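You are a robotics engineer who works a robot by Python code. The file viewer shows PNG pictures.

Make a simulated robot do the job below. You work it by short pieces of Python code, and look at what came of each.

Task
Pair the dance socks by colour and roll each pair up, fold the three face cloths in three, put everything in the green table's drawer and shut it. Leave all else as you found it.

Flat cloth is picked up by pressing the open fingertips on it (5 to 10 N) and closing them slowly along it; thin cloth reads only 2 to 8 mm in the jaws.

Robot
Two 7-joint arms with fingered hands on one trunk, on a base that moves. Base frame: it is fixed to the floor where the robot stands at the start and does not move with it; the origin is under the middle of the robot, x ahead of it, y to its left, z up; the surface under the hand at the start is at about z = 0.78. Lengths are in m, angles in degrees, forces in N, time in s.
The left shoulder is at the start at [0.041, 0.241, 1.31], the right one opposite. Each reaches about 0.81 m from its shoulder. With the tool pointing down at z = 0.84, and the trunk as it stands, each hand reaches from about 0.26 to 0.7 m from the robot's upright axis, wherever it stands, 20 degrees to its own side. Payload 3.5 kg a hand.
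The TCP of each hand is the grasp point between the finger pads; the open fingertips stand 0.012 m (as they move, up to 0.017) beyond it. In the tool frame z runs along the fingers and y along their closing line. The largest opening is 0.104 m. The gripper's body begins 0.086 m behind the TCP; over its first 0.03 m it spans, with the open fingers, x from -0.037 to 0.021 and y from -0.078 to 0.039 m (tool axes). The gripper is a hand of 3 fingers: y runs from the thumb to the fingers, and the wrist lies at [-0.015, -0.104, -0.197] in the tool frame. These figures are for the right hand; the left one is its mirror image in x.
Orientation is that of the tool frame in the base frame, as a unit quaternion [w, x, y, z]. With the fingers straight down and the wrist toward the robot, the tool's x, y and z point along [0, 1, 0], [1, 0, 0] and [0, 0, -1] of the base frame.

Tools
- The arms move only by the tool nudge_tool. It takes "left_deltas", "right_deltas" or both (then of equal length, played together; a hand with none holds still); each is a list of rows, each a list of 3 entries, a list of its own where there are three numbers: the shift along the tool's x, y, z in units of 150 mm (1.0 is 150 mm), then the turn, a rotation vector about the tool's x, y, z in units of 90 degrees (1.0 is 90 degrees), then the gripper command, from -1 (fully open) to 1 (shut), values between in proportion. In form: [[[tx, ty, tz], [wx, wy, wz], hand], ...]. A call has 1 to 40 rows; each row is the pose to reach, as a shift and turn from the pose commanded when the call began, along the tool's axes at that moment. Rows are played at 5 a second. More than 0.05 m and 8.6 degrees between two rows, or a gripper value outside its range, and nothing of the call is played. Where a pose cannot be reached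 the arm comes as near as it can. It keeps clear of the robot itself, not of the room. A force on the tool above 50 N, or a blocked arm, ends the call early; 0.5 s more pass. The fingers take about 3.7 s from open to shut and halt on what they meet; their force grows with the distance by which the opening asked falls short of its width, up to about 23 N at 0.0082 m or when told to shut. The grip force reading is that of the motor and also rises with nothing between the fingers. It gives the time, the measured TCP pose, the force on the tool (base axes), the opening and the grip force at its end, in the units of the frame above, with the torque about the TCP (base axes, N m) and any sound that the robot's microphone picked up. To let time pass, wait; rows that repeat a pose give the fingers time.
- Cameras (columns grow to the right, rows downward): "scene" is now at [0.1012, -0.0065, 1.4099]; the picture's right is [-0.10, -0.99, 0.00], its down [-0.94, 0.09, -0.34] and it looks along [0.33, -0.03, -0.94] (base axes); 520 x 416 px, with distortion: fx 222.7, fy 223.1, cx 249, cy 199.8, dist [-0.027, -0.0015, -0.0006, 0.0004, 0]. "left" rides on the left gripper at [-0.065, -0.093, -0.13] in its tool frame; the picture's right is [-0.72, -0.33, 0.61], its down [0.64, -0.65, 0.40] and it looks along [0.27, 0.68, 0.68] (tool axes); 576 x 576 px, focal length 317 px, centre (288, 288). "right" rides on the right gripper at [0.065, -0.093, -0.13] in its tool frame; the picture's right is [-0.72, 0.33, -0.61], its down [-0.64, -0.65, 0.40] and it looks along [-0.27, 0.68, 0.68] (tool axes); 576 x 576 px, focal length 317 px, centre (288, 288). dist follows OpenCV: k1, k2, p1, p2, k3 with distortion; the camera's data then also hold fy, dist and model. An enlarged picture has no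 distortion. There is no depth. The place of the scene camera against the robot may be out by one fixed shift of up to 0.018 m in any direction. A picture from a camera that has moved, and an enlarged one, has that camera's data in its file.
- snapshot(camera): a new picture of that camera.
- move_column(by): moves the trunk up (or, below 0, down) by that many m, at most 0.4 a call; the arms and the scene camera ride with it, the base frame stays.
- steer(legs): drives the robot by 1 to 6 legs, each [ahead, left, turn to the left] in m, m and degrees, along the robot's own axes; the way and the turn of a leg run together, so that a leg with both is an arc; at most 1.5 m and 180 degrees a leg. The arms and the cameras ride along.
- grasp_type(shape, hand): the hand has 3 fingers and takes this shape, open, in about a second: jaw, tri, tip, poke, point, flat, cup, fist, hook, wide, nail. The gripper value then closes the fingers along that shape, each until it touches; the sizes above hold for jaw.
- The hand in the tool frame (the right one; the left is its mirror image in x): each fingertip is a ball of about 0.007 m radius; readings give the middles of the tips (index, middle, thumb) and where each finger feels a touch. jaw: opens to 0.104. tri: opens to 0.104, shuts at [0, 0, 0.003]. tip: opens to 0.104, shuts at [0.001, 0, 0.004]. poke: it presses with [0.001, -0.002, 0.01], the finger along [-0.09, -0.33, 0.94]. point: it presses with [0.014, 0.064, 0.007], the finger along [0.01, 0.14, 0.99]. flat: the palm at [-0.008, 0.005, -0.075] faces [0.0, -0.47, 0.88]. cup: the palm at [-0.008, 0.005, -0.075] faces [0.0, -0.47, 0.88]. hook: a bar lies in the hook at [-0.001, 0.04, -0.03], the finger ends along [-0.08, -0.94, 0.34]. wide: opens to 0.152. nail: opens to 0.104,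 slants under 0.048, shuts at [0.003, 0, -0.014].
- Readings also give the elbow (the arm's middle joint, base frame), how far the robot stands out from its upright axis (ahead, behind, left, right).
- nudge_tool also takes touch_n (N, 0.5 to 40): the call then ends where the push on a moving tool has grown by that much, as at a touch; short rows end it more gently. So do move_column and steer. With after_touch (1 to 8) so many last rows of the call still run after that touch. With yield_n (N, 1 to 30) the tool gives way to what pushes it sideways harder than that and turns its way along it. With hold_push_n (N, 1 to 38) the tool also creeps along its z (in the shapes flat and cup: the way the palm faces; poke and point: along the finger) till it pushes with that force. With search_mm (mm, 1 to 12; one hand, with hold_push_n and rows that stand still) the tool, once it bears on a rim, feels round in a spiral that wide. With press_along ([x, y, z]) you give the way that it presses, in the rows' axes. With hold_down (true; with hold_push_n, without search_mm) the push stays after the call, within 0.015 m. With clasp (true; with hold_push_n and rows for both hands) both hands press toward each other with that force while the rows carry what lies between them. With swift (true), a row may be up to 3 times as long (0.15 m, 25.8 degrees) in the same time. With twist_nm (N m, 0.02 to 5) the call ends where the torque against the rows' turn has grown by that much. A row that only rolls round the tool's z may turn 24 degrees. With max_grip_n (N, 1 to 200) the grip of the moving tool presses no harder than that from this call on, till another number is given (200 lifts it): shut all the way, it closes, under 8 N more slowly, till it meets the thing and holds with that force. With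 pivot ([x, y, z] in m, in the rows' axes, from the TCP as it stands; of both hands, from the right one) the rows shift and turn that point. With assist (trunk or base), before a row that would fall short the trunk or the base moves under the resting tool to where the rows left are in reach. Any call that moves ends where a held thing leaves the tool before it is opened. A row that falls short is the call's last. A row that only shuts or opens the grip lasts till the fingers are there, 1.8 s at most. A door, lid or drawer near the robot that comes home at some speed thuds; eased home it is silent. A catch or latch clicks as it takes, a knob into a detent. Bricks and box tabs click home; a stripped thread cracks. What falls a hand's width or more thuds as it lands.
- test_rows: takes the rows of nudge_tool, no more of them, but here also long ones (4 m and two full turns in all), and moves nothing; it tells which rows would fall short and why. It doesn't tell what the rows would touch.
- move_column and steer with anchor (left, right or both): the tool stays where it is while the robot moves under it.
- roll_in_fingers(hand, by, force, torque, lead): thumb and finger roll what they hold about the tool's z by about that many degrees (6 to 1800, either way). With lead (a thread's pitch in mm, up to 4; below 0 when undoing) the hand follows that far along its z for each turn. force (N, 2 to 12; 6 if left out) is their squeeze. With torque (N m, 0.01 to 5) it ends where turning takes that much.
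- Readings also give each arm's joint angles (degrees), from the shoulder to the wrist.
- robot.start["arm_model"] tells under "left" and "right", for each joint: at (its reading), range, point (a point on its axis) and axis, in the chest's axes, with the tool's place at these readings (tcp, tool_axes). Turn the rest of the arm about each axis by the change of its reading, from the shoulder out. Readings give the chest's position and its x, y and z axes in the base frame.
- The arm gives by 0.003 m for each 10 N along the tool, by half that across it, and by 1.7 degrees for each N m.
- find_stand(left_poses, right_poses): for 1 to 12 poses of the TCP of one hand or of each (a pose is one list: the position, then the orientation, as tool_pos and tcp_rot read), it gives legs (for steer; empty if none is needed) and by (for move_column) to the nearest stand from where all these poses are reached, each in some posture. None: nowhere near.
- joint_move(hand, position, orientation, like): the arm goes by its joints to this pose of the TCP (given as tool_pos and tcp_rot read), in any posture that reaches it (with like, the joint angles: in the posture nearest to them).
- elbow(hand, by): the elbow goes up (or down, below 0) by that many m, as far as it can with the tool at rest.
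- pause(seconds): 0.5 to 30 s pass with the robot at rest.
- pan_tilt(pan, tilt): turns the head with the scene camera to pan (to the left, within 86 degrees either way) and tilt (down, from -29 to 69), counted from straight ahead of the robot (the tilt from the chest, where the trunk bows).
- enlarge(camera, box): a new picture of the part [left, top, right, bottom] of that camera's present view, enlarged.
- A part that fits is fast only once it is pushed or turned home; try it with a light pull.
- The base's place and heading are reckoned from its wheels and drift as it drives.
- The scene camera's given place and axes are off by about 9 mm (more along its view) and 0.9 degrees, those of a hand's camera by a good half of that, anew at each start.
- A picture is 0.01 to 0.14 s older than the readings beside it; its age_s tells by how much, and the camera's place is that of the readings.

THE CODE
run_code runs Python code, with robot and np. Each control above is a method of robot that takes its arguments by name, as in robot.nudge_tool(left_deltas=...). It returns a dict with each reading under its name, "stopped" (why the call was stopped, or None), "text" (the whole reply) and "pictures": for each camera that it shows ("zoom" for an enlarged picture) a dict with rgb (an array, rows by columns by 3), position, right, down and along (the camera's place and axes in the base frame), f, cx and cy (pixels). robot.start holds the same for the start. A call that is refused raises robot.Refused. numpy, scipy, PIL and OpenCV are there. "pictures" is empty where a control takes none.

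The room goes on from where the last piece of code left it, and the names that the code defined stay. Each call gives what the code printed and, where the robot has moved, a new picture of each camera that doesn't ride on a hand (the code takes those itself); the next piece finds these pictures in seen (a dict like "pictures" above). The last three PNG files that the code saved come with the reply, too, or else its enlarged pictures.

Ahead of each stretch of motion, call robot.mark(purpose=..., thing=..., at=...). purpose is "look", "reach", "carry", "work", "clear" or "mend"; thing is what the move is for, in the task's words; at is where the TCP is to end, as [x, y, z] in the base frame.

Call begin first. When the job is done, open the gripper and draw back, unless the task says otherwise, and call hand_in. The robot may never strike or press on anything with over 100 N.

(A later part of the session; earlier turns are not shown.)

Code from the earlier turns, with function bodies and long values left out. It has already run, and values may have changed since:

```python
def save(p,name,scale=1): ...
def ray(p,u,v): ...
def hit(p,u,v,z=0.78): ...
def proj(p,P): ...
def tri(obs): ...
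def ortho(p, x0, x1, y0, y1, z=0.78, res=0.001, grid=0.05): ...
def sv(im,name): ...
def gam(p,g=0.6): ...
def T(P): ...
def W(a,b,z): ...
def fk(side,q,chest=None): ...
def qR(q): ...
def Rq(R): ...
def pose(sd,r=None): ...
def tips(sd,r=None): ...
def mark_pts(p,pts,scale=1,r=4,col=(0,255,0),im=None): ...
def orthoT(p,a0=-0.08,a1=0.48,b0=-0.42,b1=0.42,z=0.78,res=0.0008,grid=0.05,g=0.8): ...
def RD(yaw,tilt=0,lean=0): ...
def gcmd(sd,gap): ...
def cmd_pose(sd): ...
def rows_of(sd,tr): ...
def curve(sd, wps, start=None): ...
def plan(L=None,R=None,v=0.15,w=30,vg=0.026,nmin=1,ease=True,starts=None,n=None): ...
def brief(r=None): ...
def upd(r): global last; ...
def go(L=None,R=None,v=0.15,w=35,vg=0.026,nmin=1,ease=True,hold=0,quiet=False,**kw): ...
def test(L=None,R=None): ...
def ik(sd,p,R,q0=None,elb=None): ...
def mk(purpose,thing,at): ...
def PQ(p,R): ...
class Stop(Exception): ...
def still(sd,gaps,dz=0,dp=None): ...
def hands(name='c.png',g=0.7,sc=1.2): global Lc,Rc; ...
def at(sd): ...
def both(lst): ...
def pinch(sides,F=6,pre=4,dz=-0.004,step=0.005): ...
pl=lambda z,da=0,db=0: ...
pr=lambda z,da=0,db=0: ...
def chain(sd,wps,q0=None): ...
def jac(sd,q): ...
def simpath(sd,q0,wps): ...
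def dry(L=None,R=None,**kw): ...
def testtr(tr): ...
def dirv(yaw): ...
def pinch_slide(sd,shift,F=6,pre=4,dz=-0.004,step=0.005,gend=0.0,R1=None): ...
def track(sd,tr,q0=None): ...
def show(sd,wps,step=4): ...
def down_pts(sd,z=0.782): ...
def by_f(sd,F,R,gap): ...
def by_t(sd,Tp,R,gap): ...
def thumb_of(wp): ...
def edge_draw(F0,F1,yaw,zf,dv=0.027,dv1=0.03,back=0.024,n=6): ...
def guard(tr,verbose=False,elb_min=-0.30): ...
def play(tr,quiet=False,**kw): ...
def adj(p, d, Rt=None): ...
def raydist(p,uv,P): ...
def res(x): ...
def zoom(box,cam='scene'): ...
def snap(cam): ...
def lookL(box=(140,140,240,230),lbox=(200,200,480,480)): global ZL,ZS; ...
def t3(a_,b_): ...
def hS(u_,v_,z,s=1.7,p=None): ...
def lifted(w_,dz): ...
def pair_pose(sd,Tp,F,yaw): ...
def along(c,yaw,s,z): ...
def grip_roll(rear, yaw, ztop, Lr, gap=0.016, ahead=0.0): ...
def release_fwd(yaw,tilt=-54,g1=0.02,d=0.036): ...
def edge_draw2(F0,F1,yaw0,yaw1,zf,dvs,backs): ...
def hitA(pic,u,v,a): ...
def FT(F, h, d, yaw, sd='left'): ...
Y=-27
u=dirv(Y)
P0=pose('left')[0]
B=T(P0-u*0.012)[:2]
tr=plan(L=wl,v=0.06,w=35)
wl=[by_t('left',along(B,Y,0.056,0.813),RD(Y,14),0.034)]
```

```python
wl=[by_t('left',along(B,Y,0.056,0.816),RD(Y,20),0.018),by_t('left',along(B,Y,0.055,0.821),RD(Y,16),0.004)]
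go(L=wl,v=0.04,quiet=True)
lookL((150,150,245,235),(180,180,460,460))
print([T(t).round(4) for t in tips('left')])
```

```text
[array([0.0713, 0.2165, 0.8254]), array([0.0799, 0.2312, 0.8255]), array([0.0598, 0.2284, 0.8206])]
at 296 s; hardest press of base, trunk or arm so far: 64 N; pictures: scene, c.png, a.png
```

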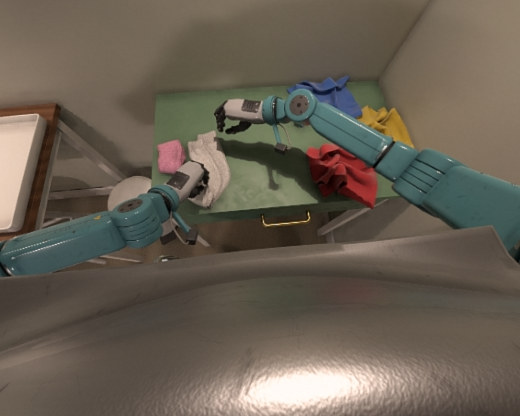

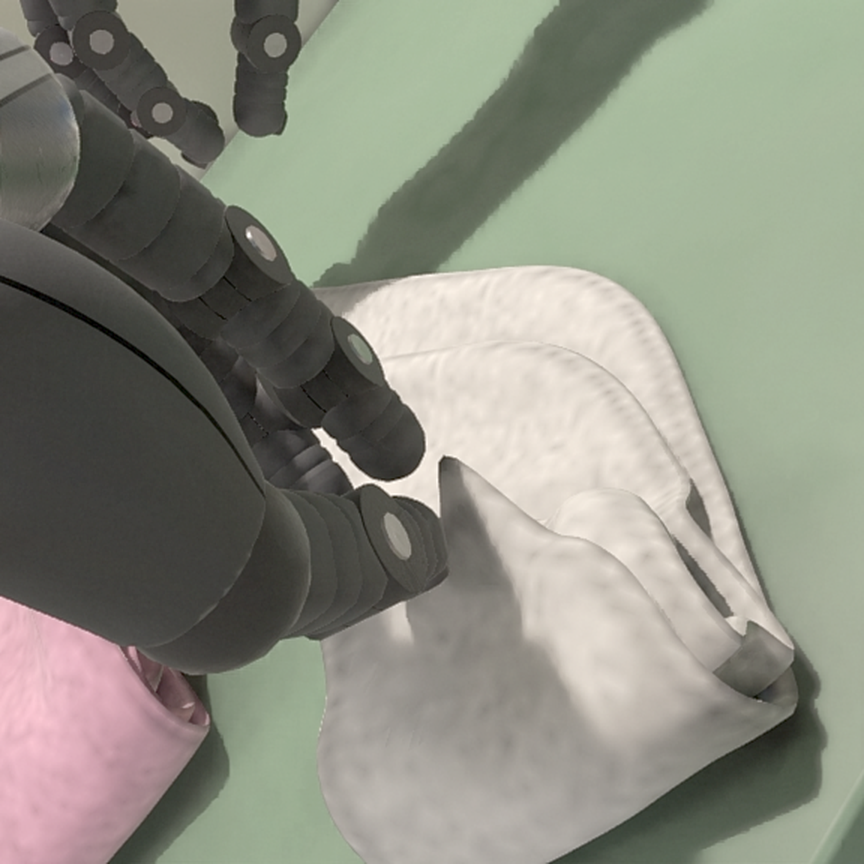

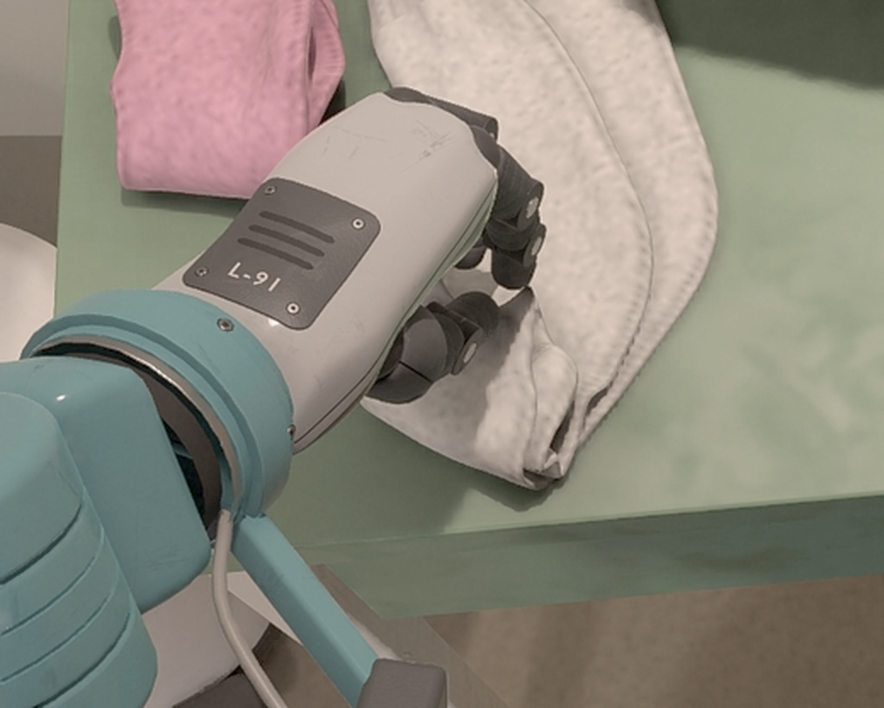

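```python
t3((447,458),(530,287));t3((575,538),(537,335));t3((793,708),(540,489));t3((610,490),(560,348))
ZL2=zoom((270,310,390,430),'left');save(gam(ZL2,0.8),'c.png',1.3)
ZS2=zoom((180,175,220,212));save(gam(ZS2,0.7),'a.png',1.5)
```

```text
[0.069 0.213 0.814] [0.001 0.001]
[0.0621 0.213  0.7864] [0.0042 0.0042]
[0.0113 0.2169 0.783 ] [0.0018 0.0018]
[0.052  0.2041 0.7967] [0.0045 0.0045]
at 296 s; hardest press of base, trunk or arm so far: 64 N; pictures: c.png, a.png
```

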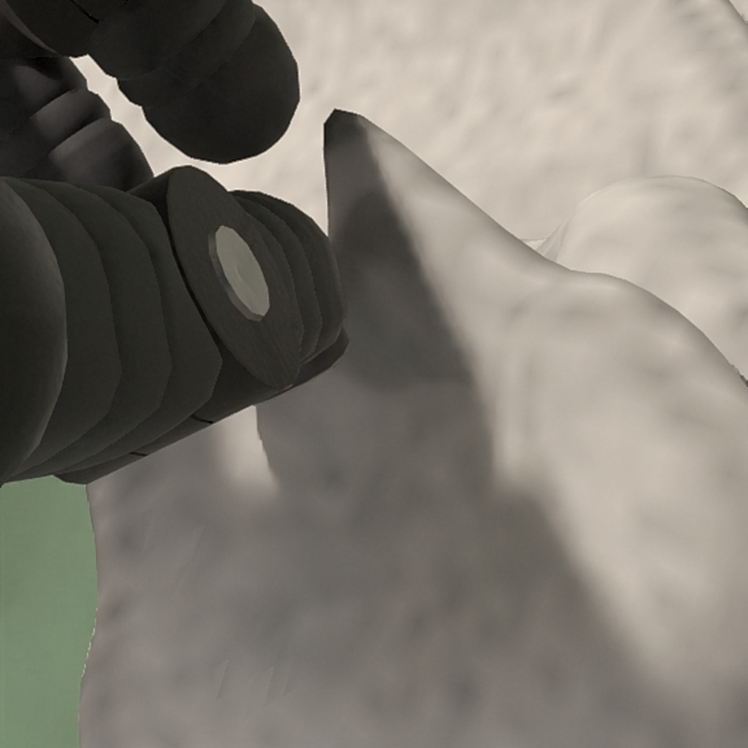

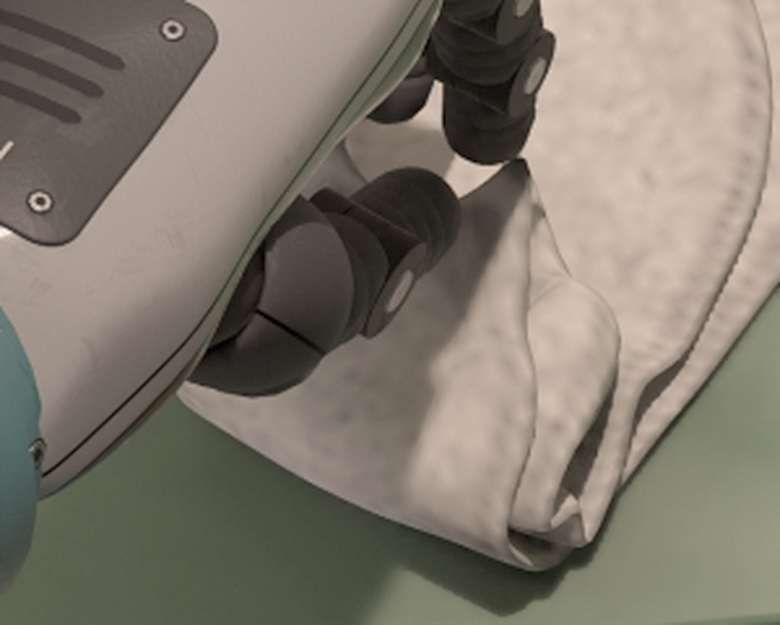

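```python
wl=[by_t('left',along(B,Y,0.040,0.820),RD(Y,22),0.004),
    by_f('left',along(B,Y,0.049,0.816),RD(Y,2),0.004),
    by_f('left',along(B,Y,0.049,0.804),RD(Y,-8),0.006)]
go(L=wl,v=0.05,quiet=True)
go(L=[by_f('left',along(B,Y,0.049,0.788),RD(Y,-10),0.006)],v=0.02,w=10,touch_n=3.5,ease=False)
lookL((150,150,245,235),(180,180,460,460))
print([T(t).round(4) for t in tips('left')])
```

```text
t 298.9 stopped: stopped in row 4 (left hand): the force on the tool changed by as much as was asked; the commanded pose now lies on the row's line, as far along as the tool got
  l T [0.0463 0.234  0.8018] yaw -27 zt [-0.14  0.07 -0.99] F [0.5, 0.1, 4.2] gap 0.0061 gf 0.1 elb [-0.1   0.54  1.04] q [39, 40, -78, 120, 19, -70, 53]
  r T [0.2164 0.1536 0.8465] yaw 68 zt [ 0.18  0.44 -0.88] F [-0.3, 0.6, -0.4] gap 0.0034 gf 0.1 elb [-0.05 -0.2   1.02] q [41, 21, -56, 76, 90, -31, -57]
   > left joints allow a turn about the tool's z of: [220.0, -60.0]
   > hardest press of base, trunk or arm so far: 64 N
   > stops so far: 1
   > stopped in row 4 (left hand): the force on the tool changed by as much as was asked; the commanded pose now lies on the row's line, as far along as the tool got
[array([0.0512, 0.2245, 0.7961]), array([0.0581, 0.2402, 0.7962]), array([0.0362, 0.2389, 0.8009])]
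at 299 s; hardest press of base, trunk or arm so far: 64 N; pictures: scene, c.png, a.png
```

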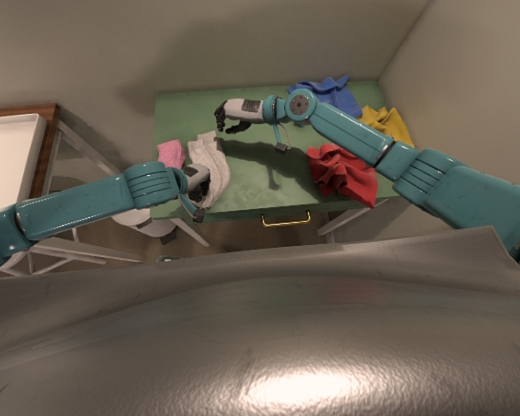

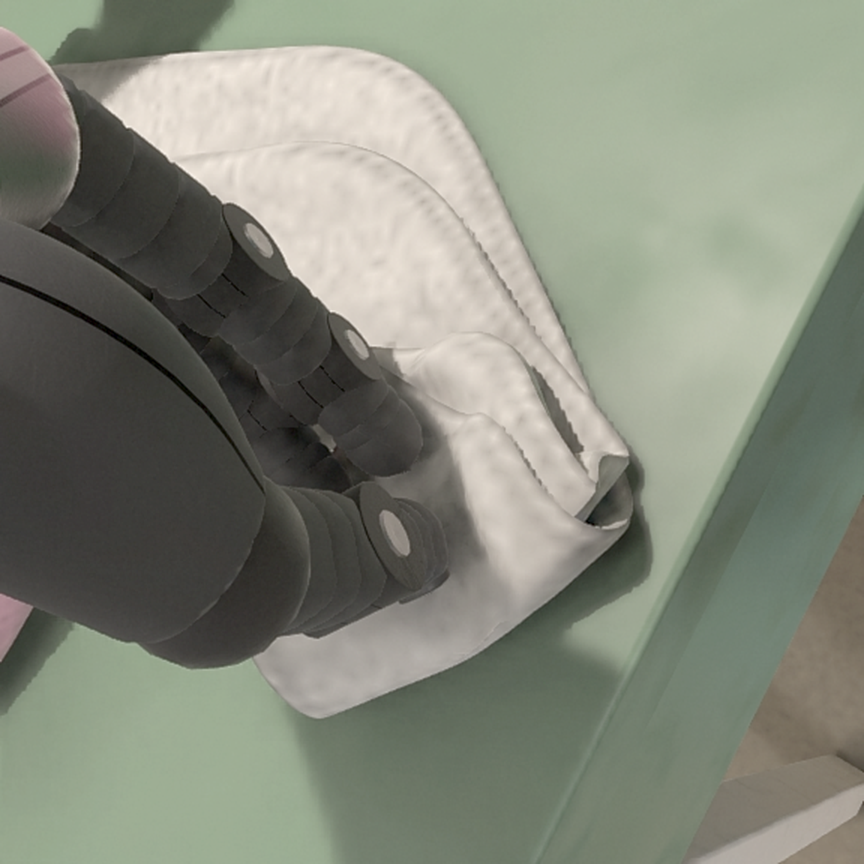

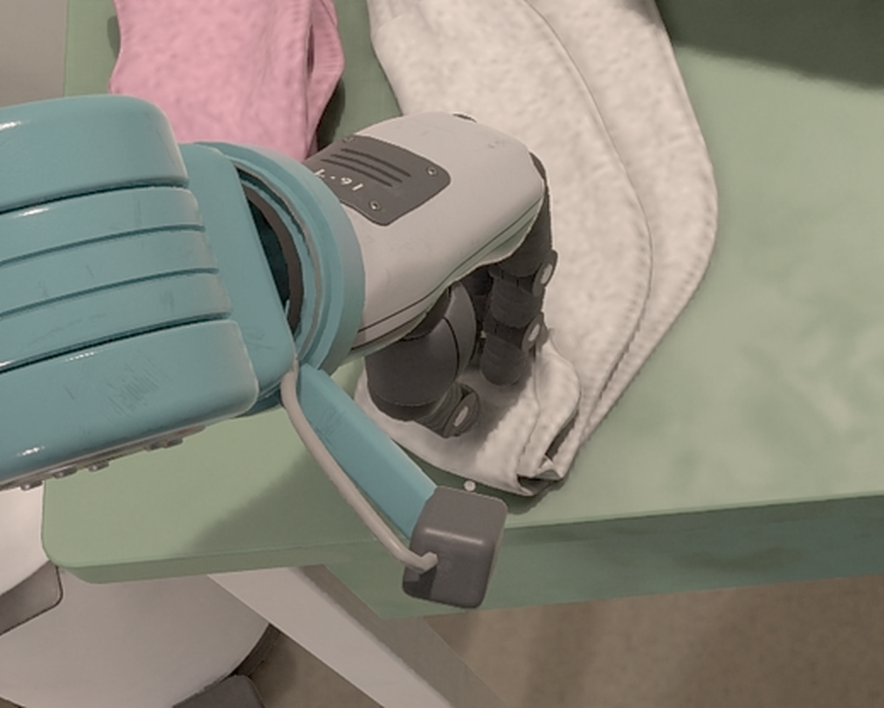

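```python
zf=0.7957
wl=[FT(W(0.053,0.233,zf),0.040,-0.013,-27),
    FT(W(0.045,0.234,zf),0.062,-0.008,-27),
    FT(W(0.035,0.236,zf),0.066,0.020,-26),
    FT(W(0.025,0.238,zf),0.050,0.040,-25),
    FT(W(0.010,0.240,zf),0.030,0.036,-24),
    by_f('left',W(0.002,0.242,zf),RD(-24,48),0.016)]
p,R,g=by_f('left',W(-0.002,0.243,zf+0.001),RD(-24,46),0.010);wl.append((p,R,0.0))
for p,R,g in wl:
    th_=p+R@np.array([0,-g/2-0.008,0.0027]);print(T(p).round(3),round(g,3),T(th_).round(3),np.degrees(np.arccos(-R[2,2])).round())
tr=plan(L=wl,v=0.06);print(len(tr['left']));testtr(tr)
tr['left']+=[tr['left'][-1]]*2
mk('work','white socks, roll up',wl[-1][0])
play(tr)
lookL((150,150,245,235),(180,180,460,460))
print([T(t).round(4) for t in tips('left')])
```

```text
[0.036 0.24  0.806] 0.027 [0.017 0.249 0.81 ] 18.0
[0.017 0.246 0.803] 0.047 [-0.011  0.26   0.805] 7.0
[0.004 0.249 0.789] 0.054 [-0.025  0.263  0.777] 17.0
[-0.     0.248  0.779] 0.049 [-0.022  0.258  0.756] 39.0
[-0.007  0.245  0.78 ] 0.032 [-0.019  0.251  0.76 ] 50.0
[-0.011  0.245  0.787] 0.016 [-0.019  0.249  0.773] 48.0
[-0.013  0.246  0.79 ] 0.0 [-0.016  0.247  0.783] 46.0
26
every row is in reach
t 304.9 stopped: None
  l T [-0.0135  0.2466  0.7921] yaw -24 zt [ 0.66 -0.29 -0.7 ] F [2.5, 1.2, 0.0] gap 0.0063 gf 13.8 elb [-0.25  0.57  1.02] q [1, 46, -77, 106, -98, -56, 122]
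  r T [0.2165 0.1537 0.8465] yaw 68 zt [ 0.18  0.44 -0.88] F [-0.2, 0.5, -0.1] gap 0.0034 gf 0.1 elb [-0.05 -0.2   1.02] q [41, 21, -56, 76, 90, -31, -57]
   > left_mean force: [2.34, 1.35, 0.03]
   > right_mean force: [-0.36, 0.54, -0.24]
   > left joints allow a turn about the tool's z of: [70.0, -90.0]
   > hardest press of base, trunk or arm so far: 64 N
   > stops so far: 1
[array([-0.0073,  0.2369,  0.796 ]), array([-0.0014,  0.2527,  0.7966]), array([-0.0183,  0.2481,  0.7847])]
at 305 s; hardest press of base, trunk or arm so far: 64 N; pictures: scene, c.png, a.png
```

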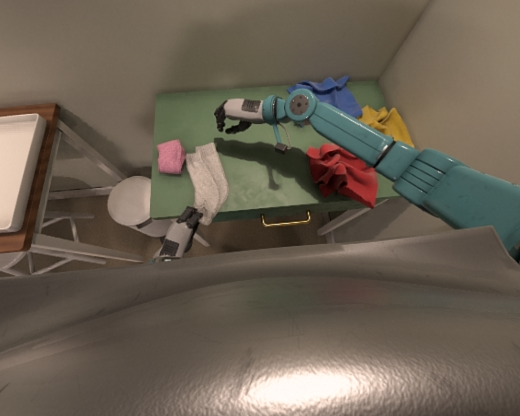

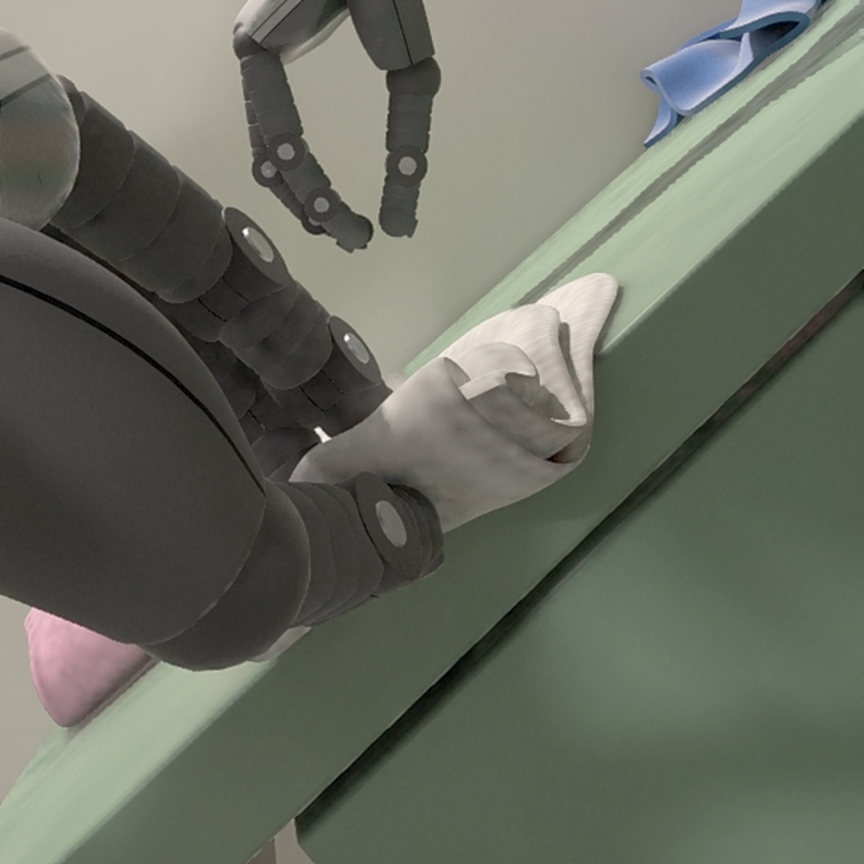

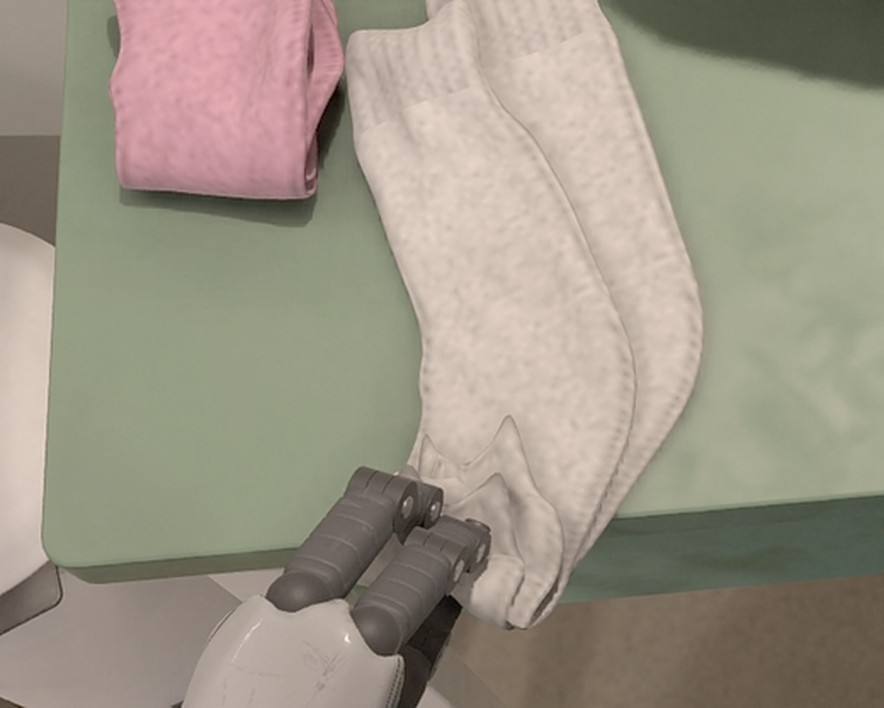

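```python
Y=-26;E=T(pose('left')[0])[:2]
wl=[(along(E,Y,0.004,0.808),RD(-23,20),0.0),(along(E,Y,0.020,0.823),RD(-20,-8),0.0),(along(E,Y,0.047,0.822),RD(-17,-34),0.0)]
tr=plan(L=wl,v=0.08,w=38);testtr(tr)
mk('work','white socks, roll up',wl[-1][0])
play(tr)
lookL((150,150,245,235),(180,180,460,460))
print([T(t).round(4) for t in tips('left')])
```

```text
every row is in reach
t 307.8 stopped: None
  l T [0.0293 0.2263 0.8217] yaw -17 zt [-0.54  0.16 -0.83] F [-0.1, -0.3, 2.0] gap 0.0059 gf 14.3 elb [-0.08  0.48  1.02] q [38, 25, -62, 109, 39, -98, 48]
  r T [0.2165 0.1538 0.8465] yaw 68 zt [ 0.18  0.44 -0.88] F [-0.4, 0.3, -0.4] gap 0.0034 gf 0.1 elb [-0.05 -0.2   1.02] q [41, 21, -56, 76, 90, -31, -57]
   > left joints allow a turn about the tool's z of: [140.0, -120.0]
   > hardest press of base, trunk or arm so far: 64 N
   > stops so far: 1
[array([0.0324, 0.2204, 0.814 ]), array([0.0367, 0.2356, 0.8167]), array([0.0208, 0.2287, 0.8248])]
at 308 s; hardest press of base, trunk or arm so far: 64 N; pictures: scene, c.png, a.png
```

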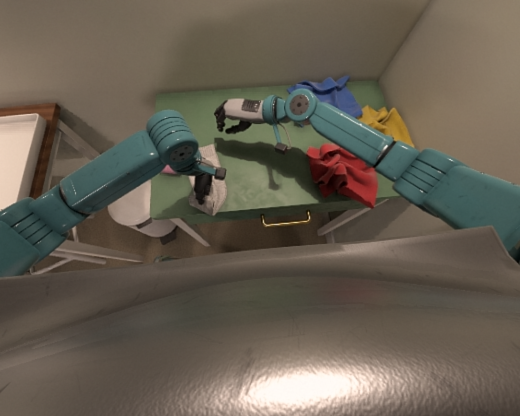

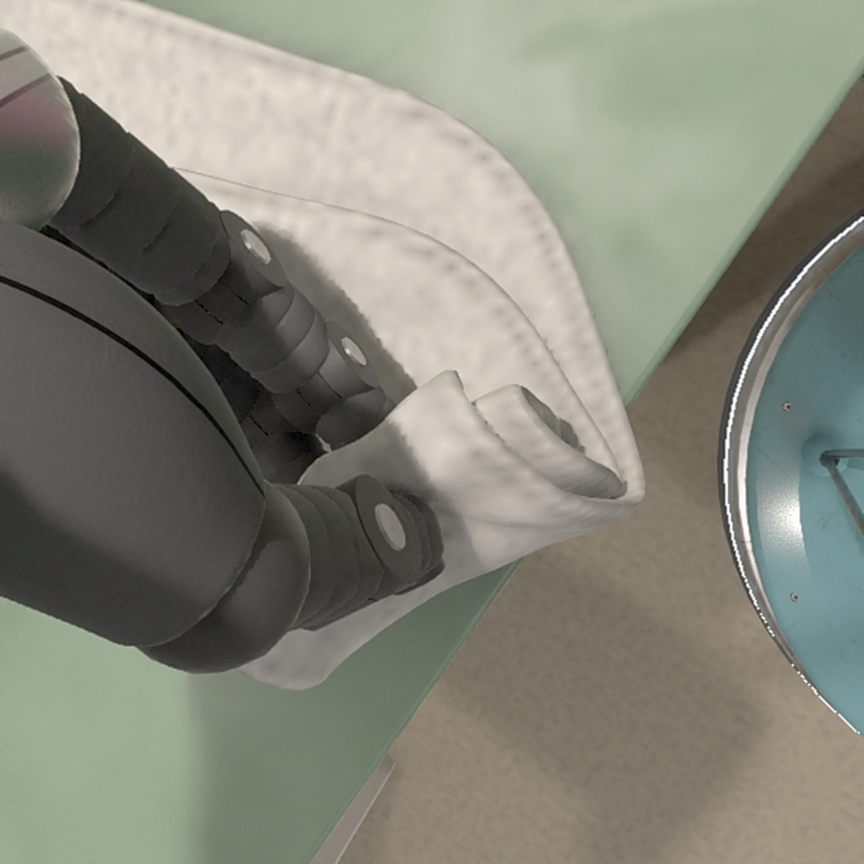

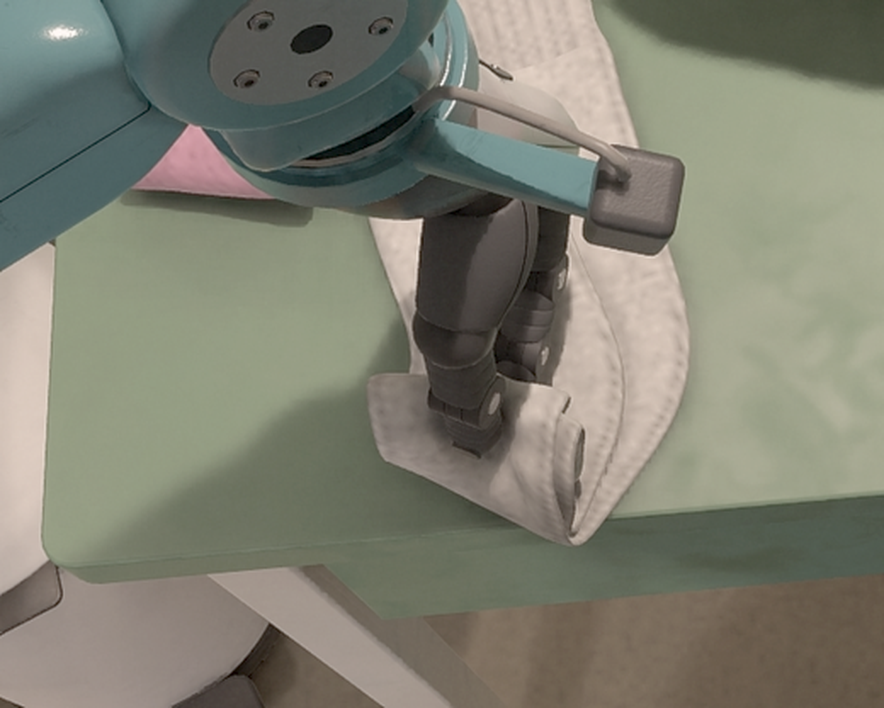

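```python
Y=-17;B=T(tips('left')[2])[:2]
wl=[by_t('left',along(B,Y,0.005,0.821),RD(Y,-20),0.018),
    by_t('left',along(B,Y,0.013,0.813),RD(Y,-2),0.032),
    by_t('left',along(B,Y,0.019,0.803),RD(Y,20),0.040)]
for p,R,g in wl: print(T(p+R@np.array([0.002,g/2+0.0073,0.0037])).round(3))
mk('work','white socks, roll up',wl[-1][0])
go(L=wl,v=0.06,w=35)
lookL((150,150,245,235),(180,180,460,460))
print([T(t).round(4) for t in tips('left')])
```

```text
[0.056 0.22  0.809]
[0.079 0.213 0.81 ]
[0.09  0.21  0.821]
t 310.4 stopped: None
  l T [0.0628 0.2154 0.8147] yaw -17 zt [ 0.32 -0.1  -0.94] F [0.4, 1.3, 0.9] gap 0.0389 gf 0.0 elb [-0.18  0.54  1.  ] q [16, 39, -71, 122, -30, -60, 71]
  r T [0.2164 0.1538 0.8465] yaw 68 zt [ 0.18  0.44 -0.88] F [-0.3, 0.5, -0.2] gap 0.0034 gf 0.1 elb [-0.05 -0.2   1.02] q [41, 21, -56, 76, 90, -31, -57]
   > left joints allow a turn about the tool's z of: [100.0, -80.0]
   > hardest press of base, trunk or arm so far: 64 N
   > stops so far: 1
[array([0.0867, 0.2024, 0.8204]), array([0.0918, 0.2181, 0.8201]), array([0.038 , 0.2233, 0.8023])]
at 311 s; hardest press of base, trunk or arm so far: 64 N; pictures: scene, c.png, a.png
```

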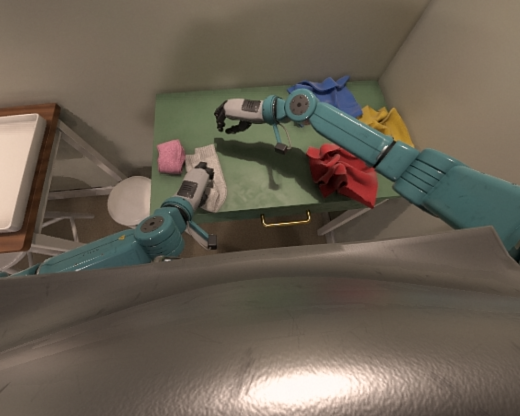

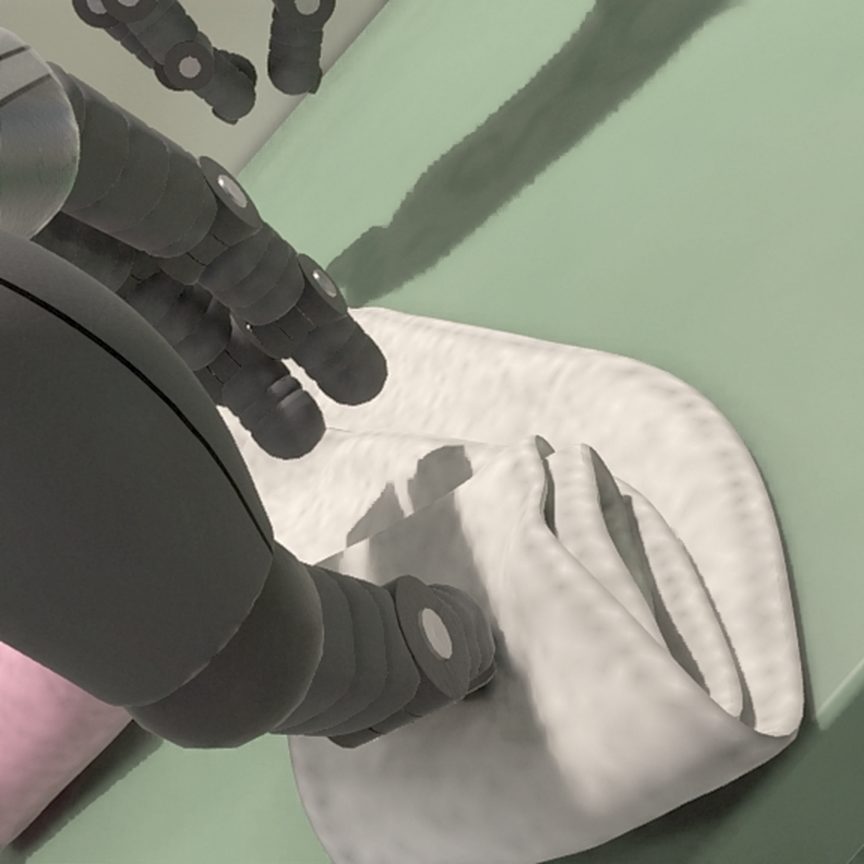

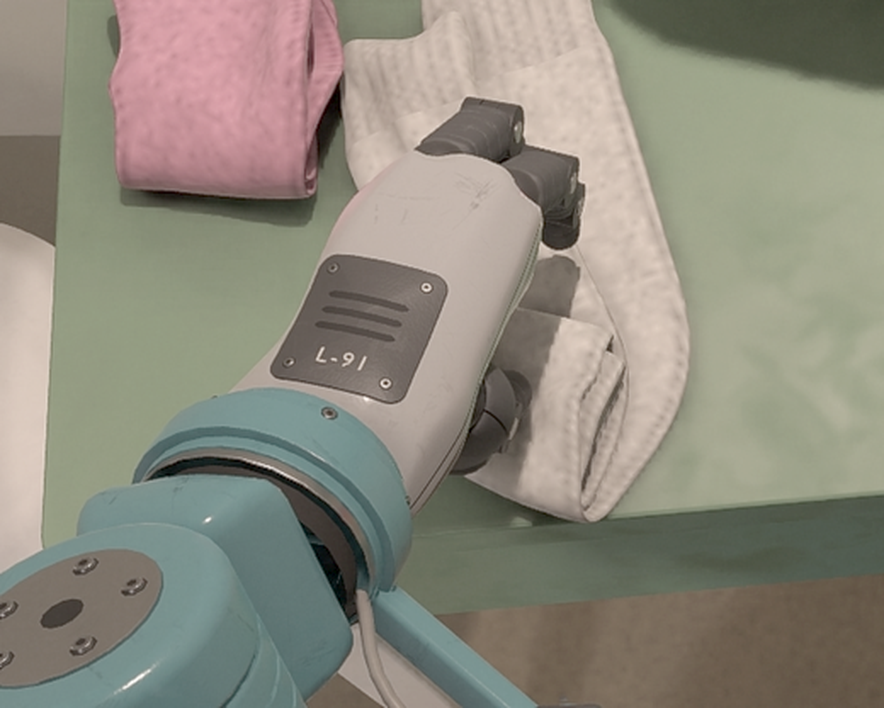

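```python
B=T(tips('left')[2])[:2]
wl=[by_t('left',along(B,Y,0.0,0.808),RD(-15,28),0.022),
    by_t('left',along(B,Y,-0.003,0.816),RD(-14,22),0.006),
    by_f('left',along(B,Y,0.006,0.814),RD(-14,0),0.006),
    by_f('left',along(B,Y,0.005,0.808),RD(-14,-8),0.008)]
mk('work','white socks, roll up',wl[-1][0])
go(L=wl,v=0.05,quiet=True)
go(L=[by_f('left',along(B,Y,0.005,0.790),RD(-14,-10),0.008)],v=0.02,w=10,touch_n=3.5,ease=False)
lookL((150,150,245,235),(180,180,460,460))
print([T(t).round(4) for t in tips('left')])
```

```text
t 315.2 stopped: stopped in row 5 (left hand): the force on the tool changed by as much as was asked; the commanded pose now lies on the row's line, as far along as the tool got
  l T [0.0332 0.2223 0.8035] yaw -14 zt [-0.15  0.04 -0.99] F [0.2, 0.8, 4.0] gap 0.0078 gf 0.1 elb [-0.14  0.51  1.  ] q [24, 32, -65, 122, 8, -82, 56]
  r T [0.2163 0.1539 0.8464] yaw 68 zt [ 0.18  0.43 -0.88] F [0.2, 0.5, -0.5] gap 0.0034 gf 0.1 elb [-0.05 -0.2   1.02] q [41, 21, -56, 76, 90, -31, -57]
   > left joints allow a turn about the tool's z of: [240.0, -60.0]
   > hardest press of base, trunk or arm so far: 64 N
   > stops so far: 1
   > stopped in row 5 (left hand): the force on the tool changed by as much as was asked; the commanded pose now lies on the row's line, as far along as the tool got
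[array([0.0399, 0.2141, 0.7975]), array([0.046 , 0.2306, 0.798 ]), array([0.0215, 0.2254, 0.8025])]
at 315 s; hardest press of base, trunk or arm so far: 64 N; pictures: scene, c.png, a.png
```

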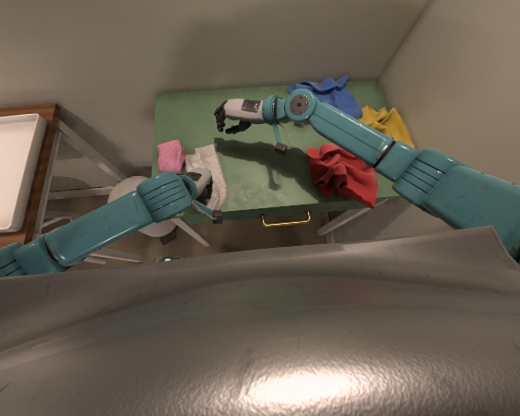

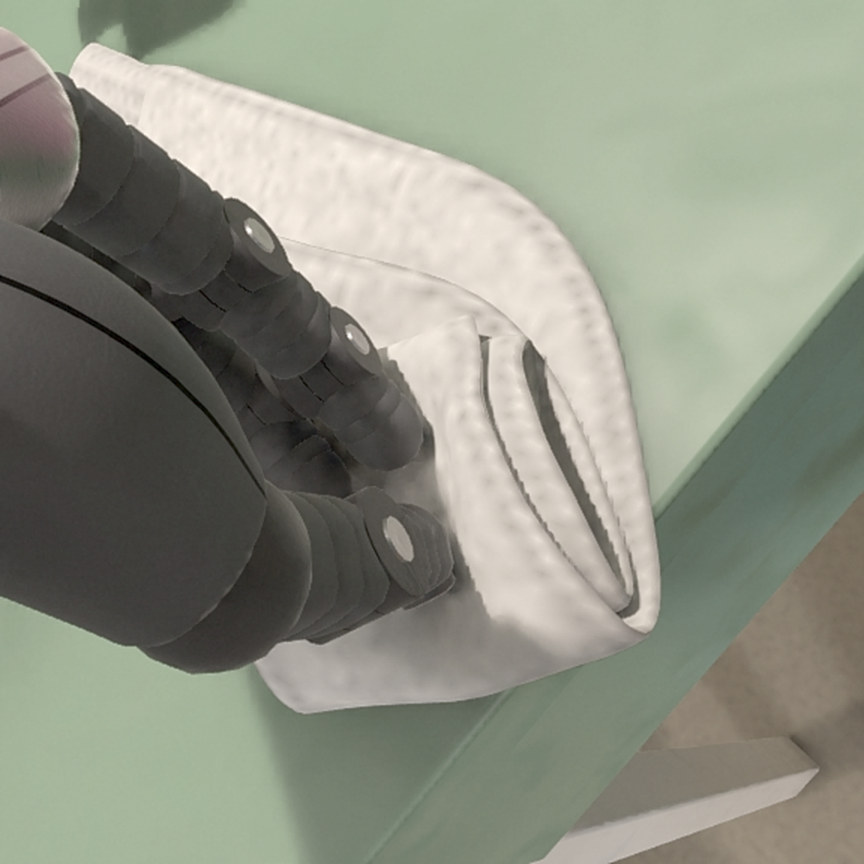

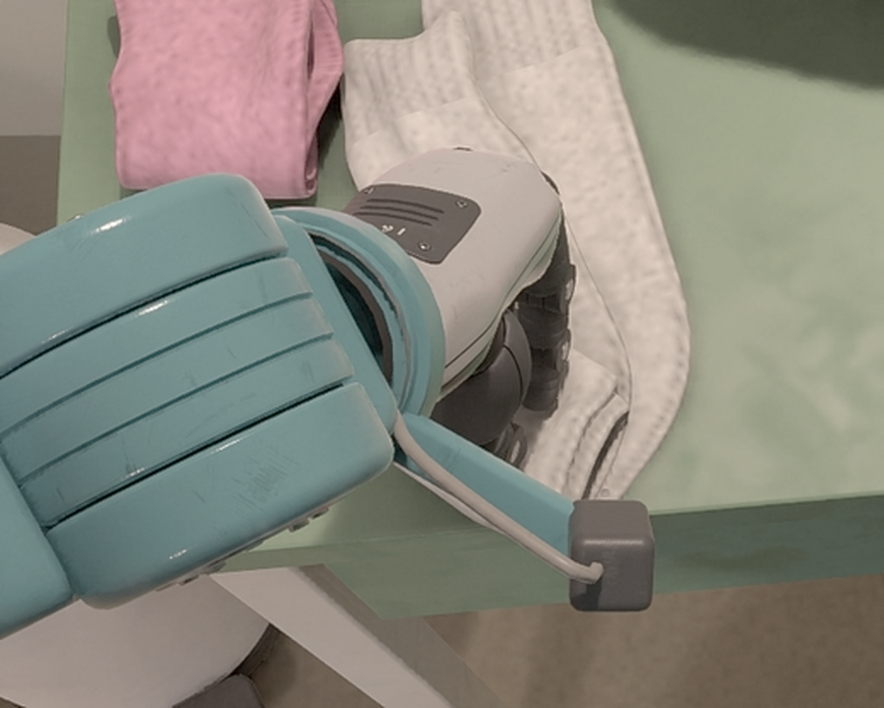

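```python
zf=0.7972
wl=[FT(W(0.042,0.222,zf),0.040,-0.014,-16),
    FT(W(0.038,0.222,zf),0.061,-0.008,-18),
    FT(W(0.033,0.222,zf),0.064,0.020,-19),
    FT(W(0.024,0.222,zf),0.048,0.041,-20),
    FT(W(0.010,0.222,zf),0.030,0.037,-20),
    by_f('left',W(0.002,0.222,zf),RD(-20,46),0.019)]
p,R,g=by_f('left',W(-0.002,0.223,zf+0.001),RD(-20,44),0.012);wl.append((p,R,0.0))
tr=plan(L=wl,v=0.06);print(len(tr['left']));testtr(tr)
```

```text
26
every row is in reach
at 315 s; hardest press of base, trunk or arm so far: 64 N; pictures: scene
```

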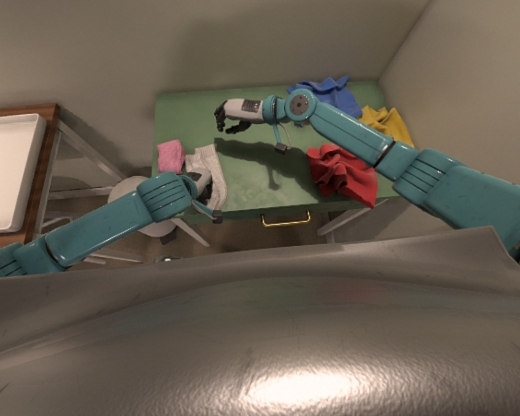

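```python
tr['left']+=[tr['left'][-1]]*2
mk('work','white socks, roll up',wl[-1][0])
play(tr)
lookL((150,150,245,235),(180,180,460,460))
print([T(t).round(4) for t in tips('left')])
sv(orthoT(zoom([140,130,260,240]),-0.08,0.26,0.10,0.40,0.785,0.0004),'b.png')
```

```text
t 321.4 stopped: None
  l T [-0.0148  0.2251  0.7937] yaw -20 zt [ 0.65 -0.24 -0.72] F [1.7, 1.6, 3.8] gap 0.0 gf 13.7 elb [-0.27  0.55  1.  ] q [-5, 40, -71, 107, -94, -54, 113]
  r T [0.2164 0.1538 0.8465] yaw 68 zt [ 0.18  0.43 -0.88] F [0.4, 0.4, -1.0] gap 0.0034 gf 0.0 elb [-0.05 -0.2   1.02] q [41, 21, -56, 76, 90, -31, -57]
   > left_mean force: [1.69, 1.55, 3.64]
   > right_mean force: [0.2, 0.59, -0.78]
   > left joints allow a turn about the tool's z of: [210.0, -40.0]
   > hardest press of base, trunk or arm so far: 64 N
   > stops so far: 1
[array([-0.0097,  0.2149,  0.7943]), array([-0.0028,  0.2317,  0.7956]), array([-0.0215,  0.2261,  0.7828])]
at 321 s; hardest press of base, trunk or arm so far: 64 N; pictures: scene, c.png, a.png, b.png
```

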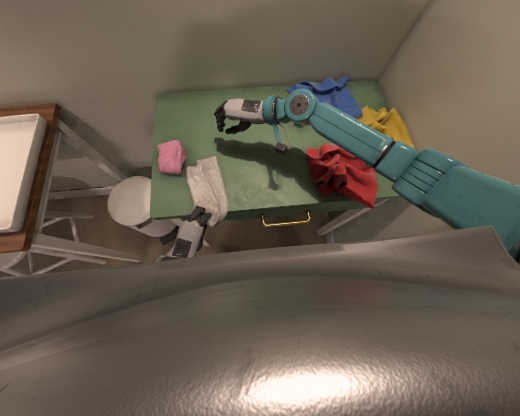

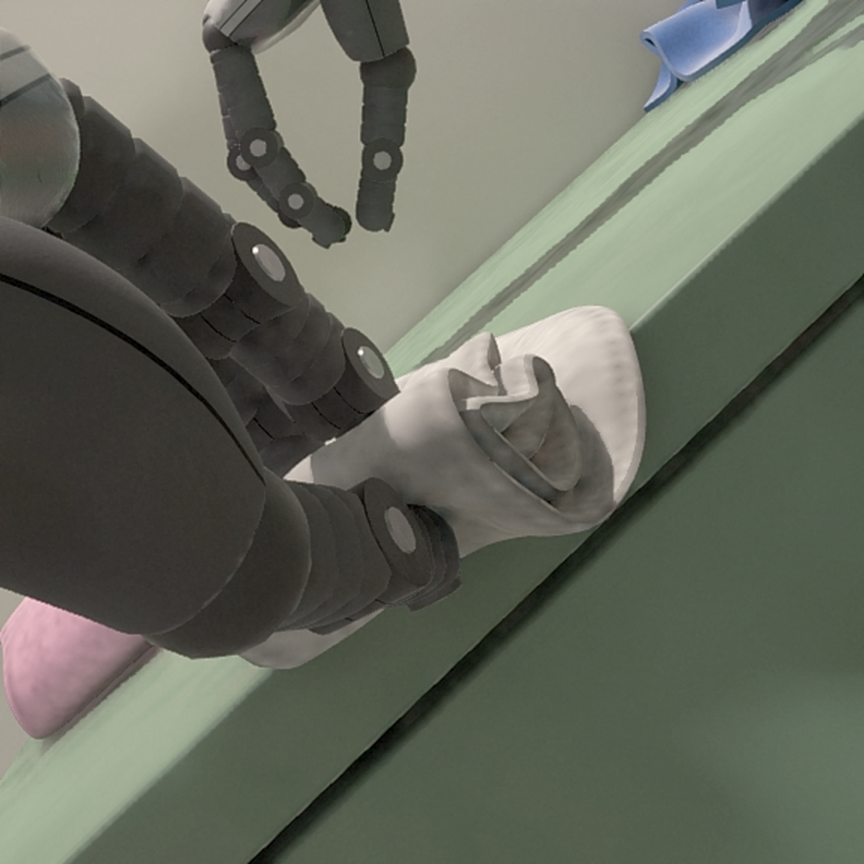

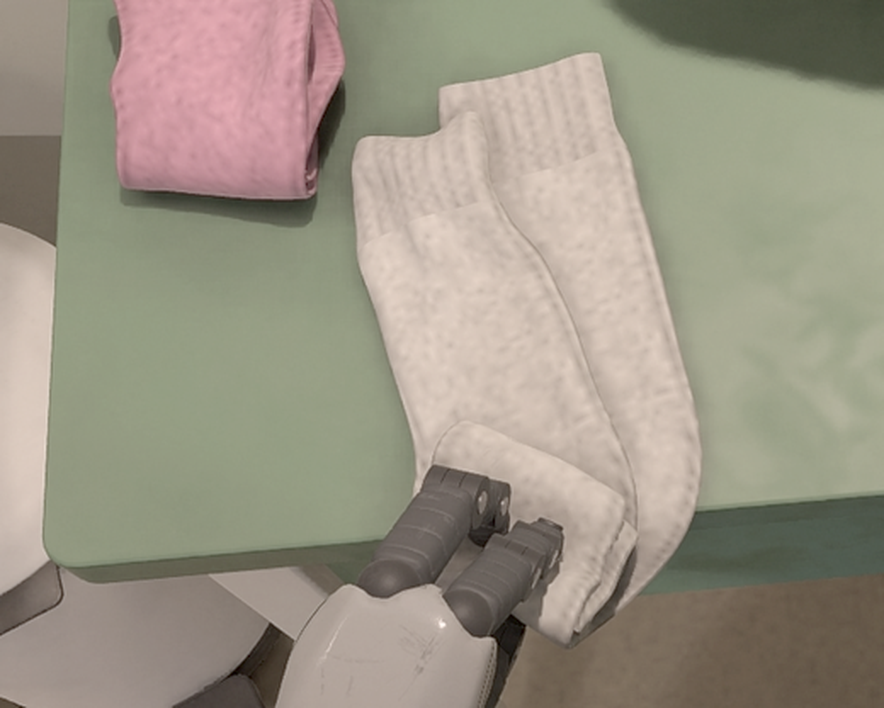

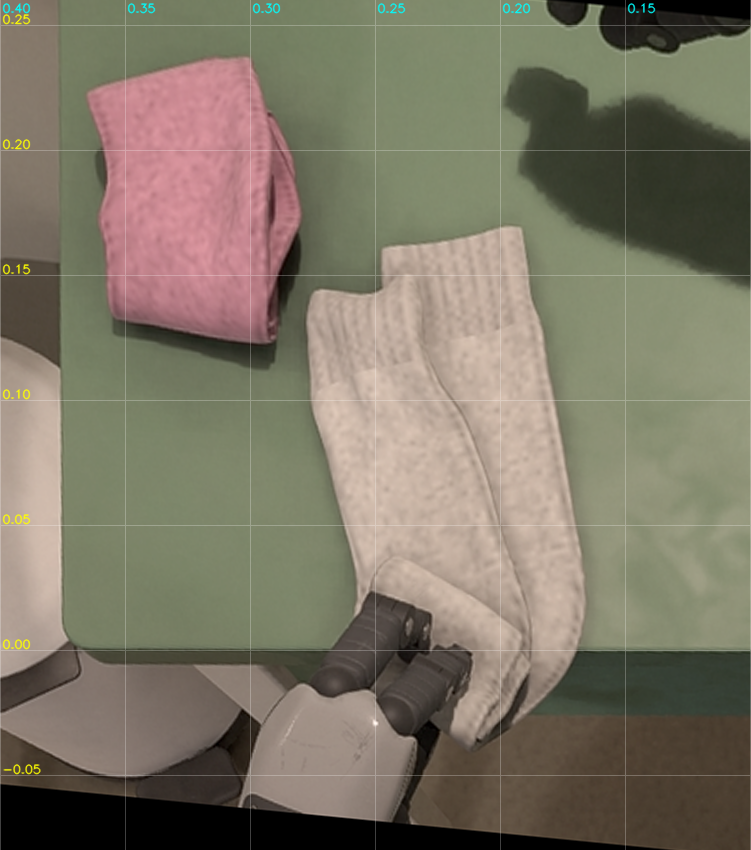

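```python
Y=-7;E=T(pose('left')[0])[:2]
wl=[(along(E,Y,0.005,0.812),RD(-16,18),0.0),(along(E,Y,0.026,0.828),RD(-8,-10),0.0),(along(E,Y,0.060,0.826),RD(0,-34),0.0)]
tr=plan(L=wl,v=0.08,w=38);testtr(tr)
mk('work','white socks, roll up',wl[-1][0])
play(tr)
lookL((150,150,245,235),(180,180,460,460))
print([T(t).round(4) for t in tips('left')])
```

```text
every row is in reach
t 324.2 stopped: None
  l T [0.0452 0.2188 0.8252] yaw 0 zt [-0.56 -0.01 -0.83] F [1.4, -0.2, 1.7] gap 0.0 gf 13.7 elb [-0.12  0.43  0.98] q [25, 15, -44, 106, 24, -108, 48]
  r T [0.2165 0.1537 0.8465] yaw 68 zt [ 0.18  0.43 -0.88] F [0.2, 0.4, -0.7] gap 0.0034 gf 0.2 elb [-0.05 -0.2   1.02] q [41, 21, -56, 76, 90, -31, -57]
   > left joints allow a turn about the tool's z of: [140.0, -100.0]
   > hardest press of base, trunk or arm so far: 64 N
   > stops so far: 1
[array([0.0466, 0.2144, 0.8186]), array([0.0482, 0.229 , 0.8188]), array([0.0324, 0.2198, 0.8297])]
at 324 s; hardest press of base, trunk or arm so far: 64 N; pictures: scene, c.png, a.png
```

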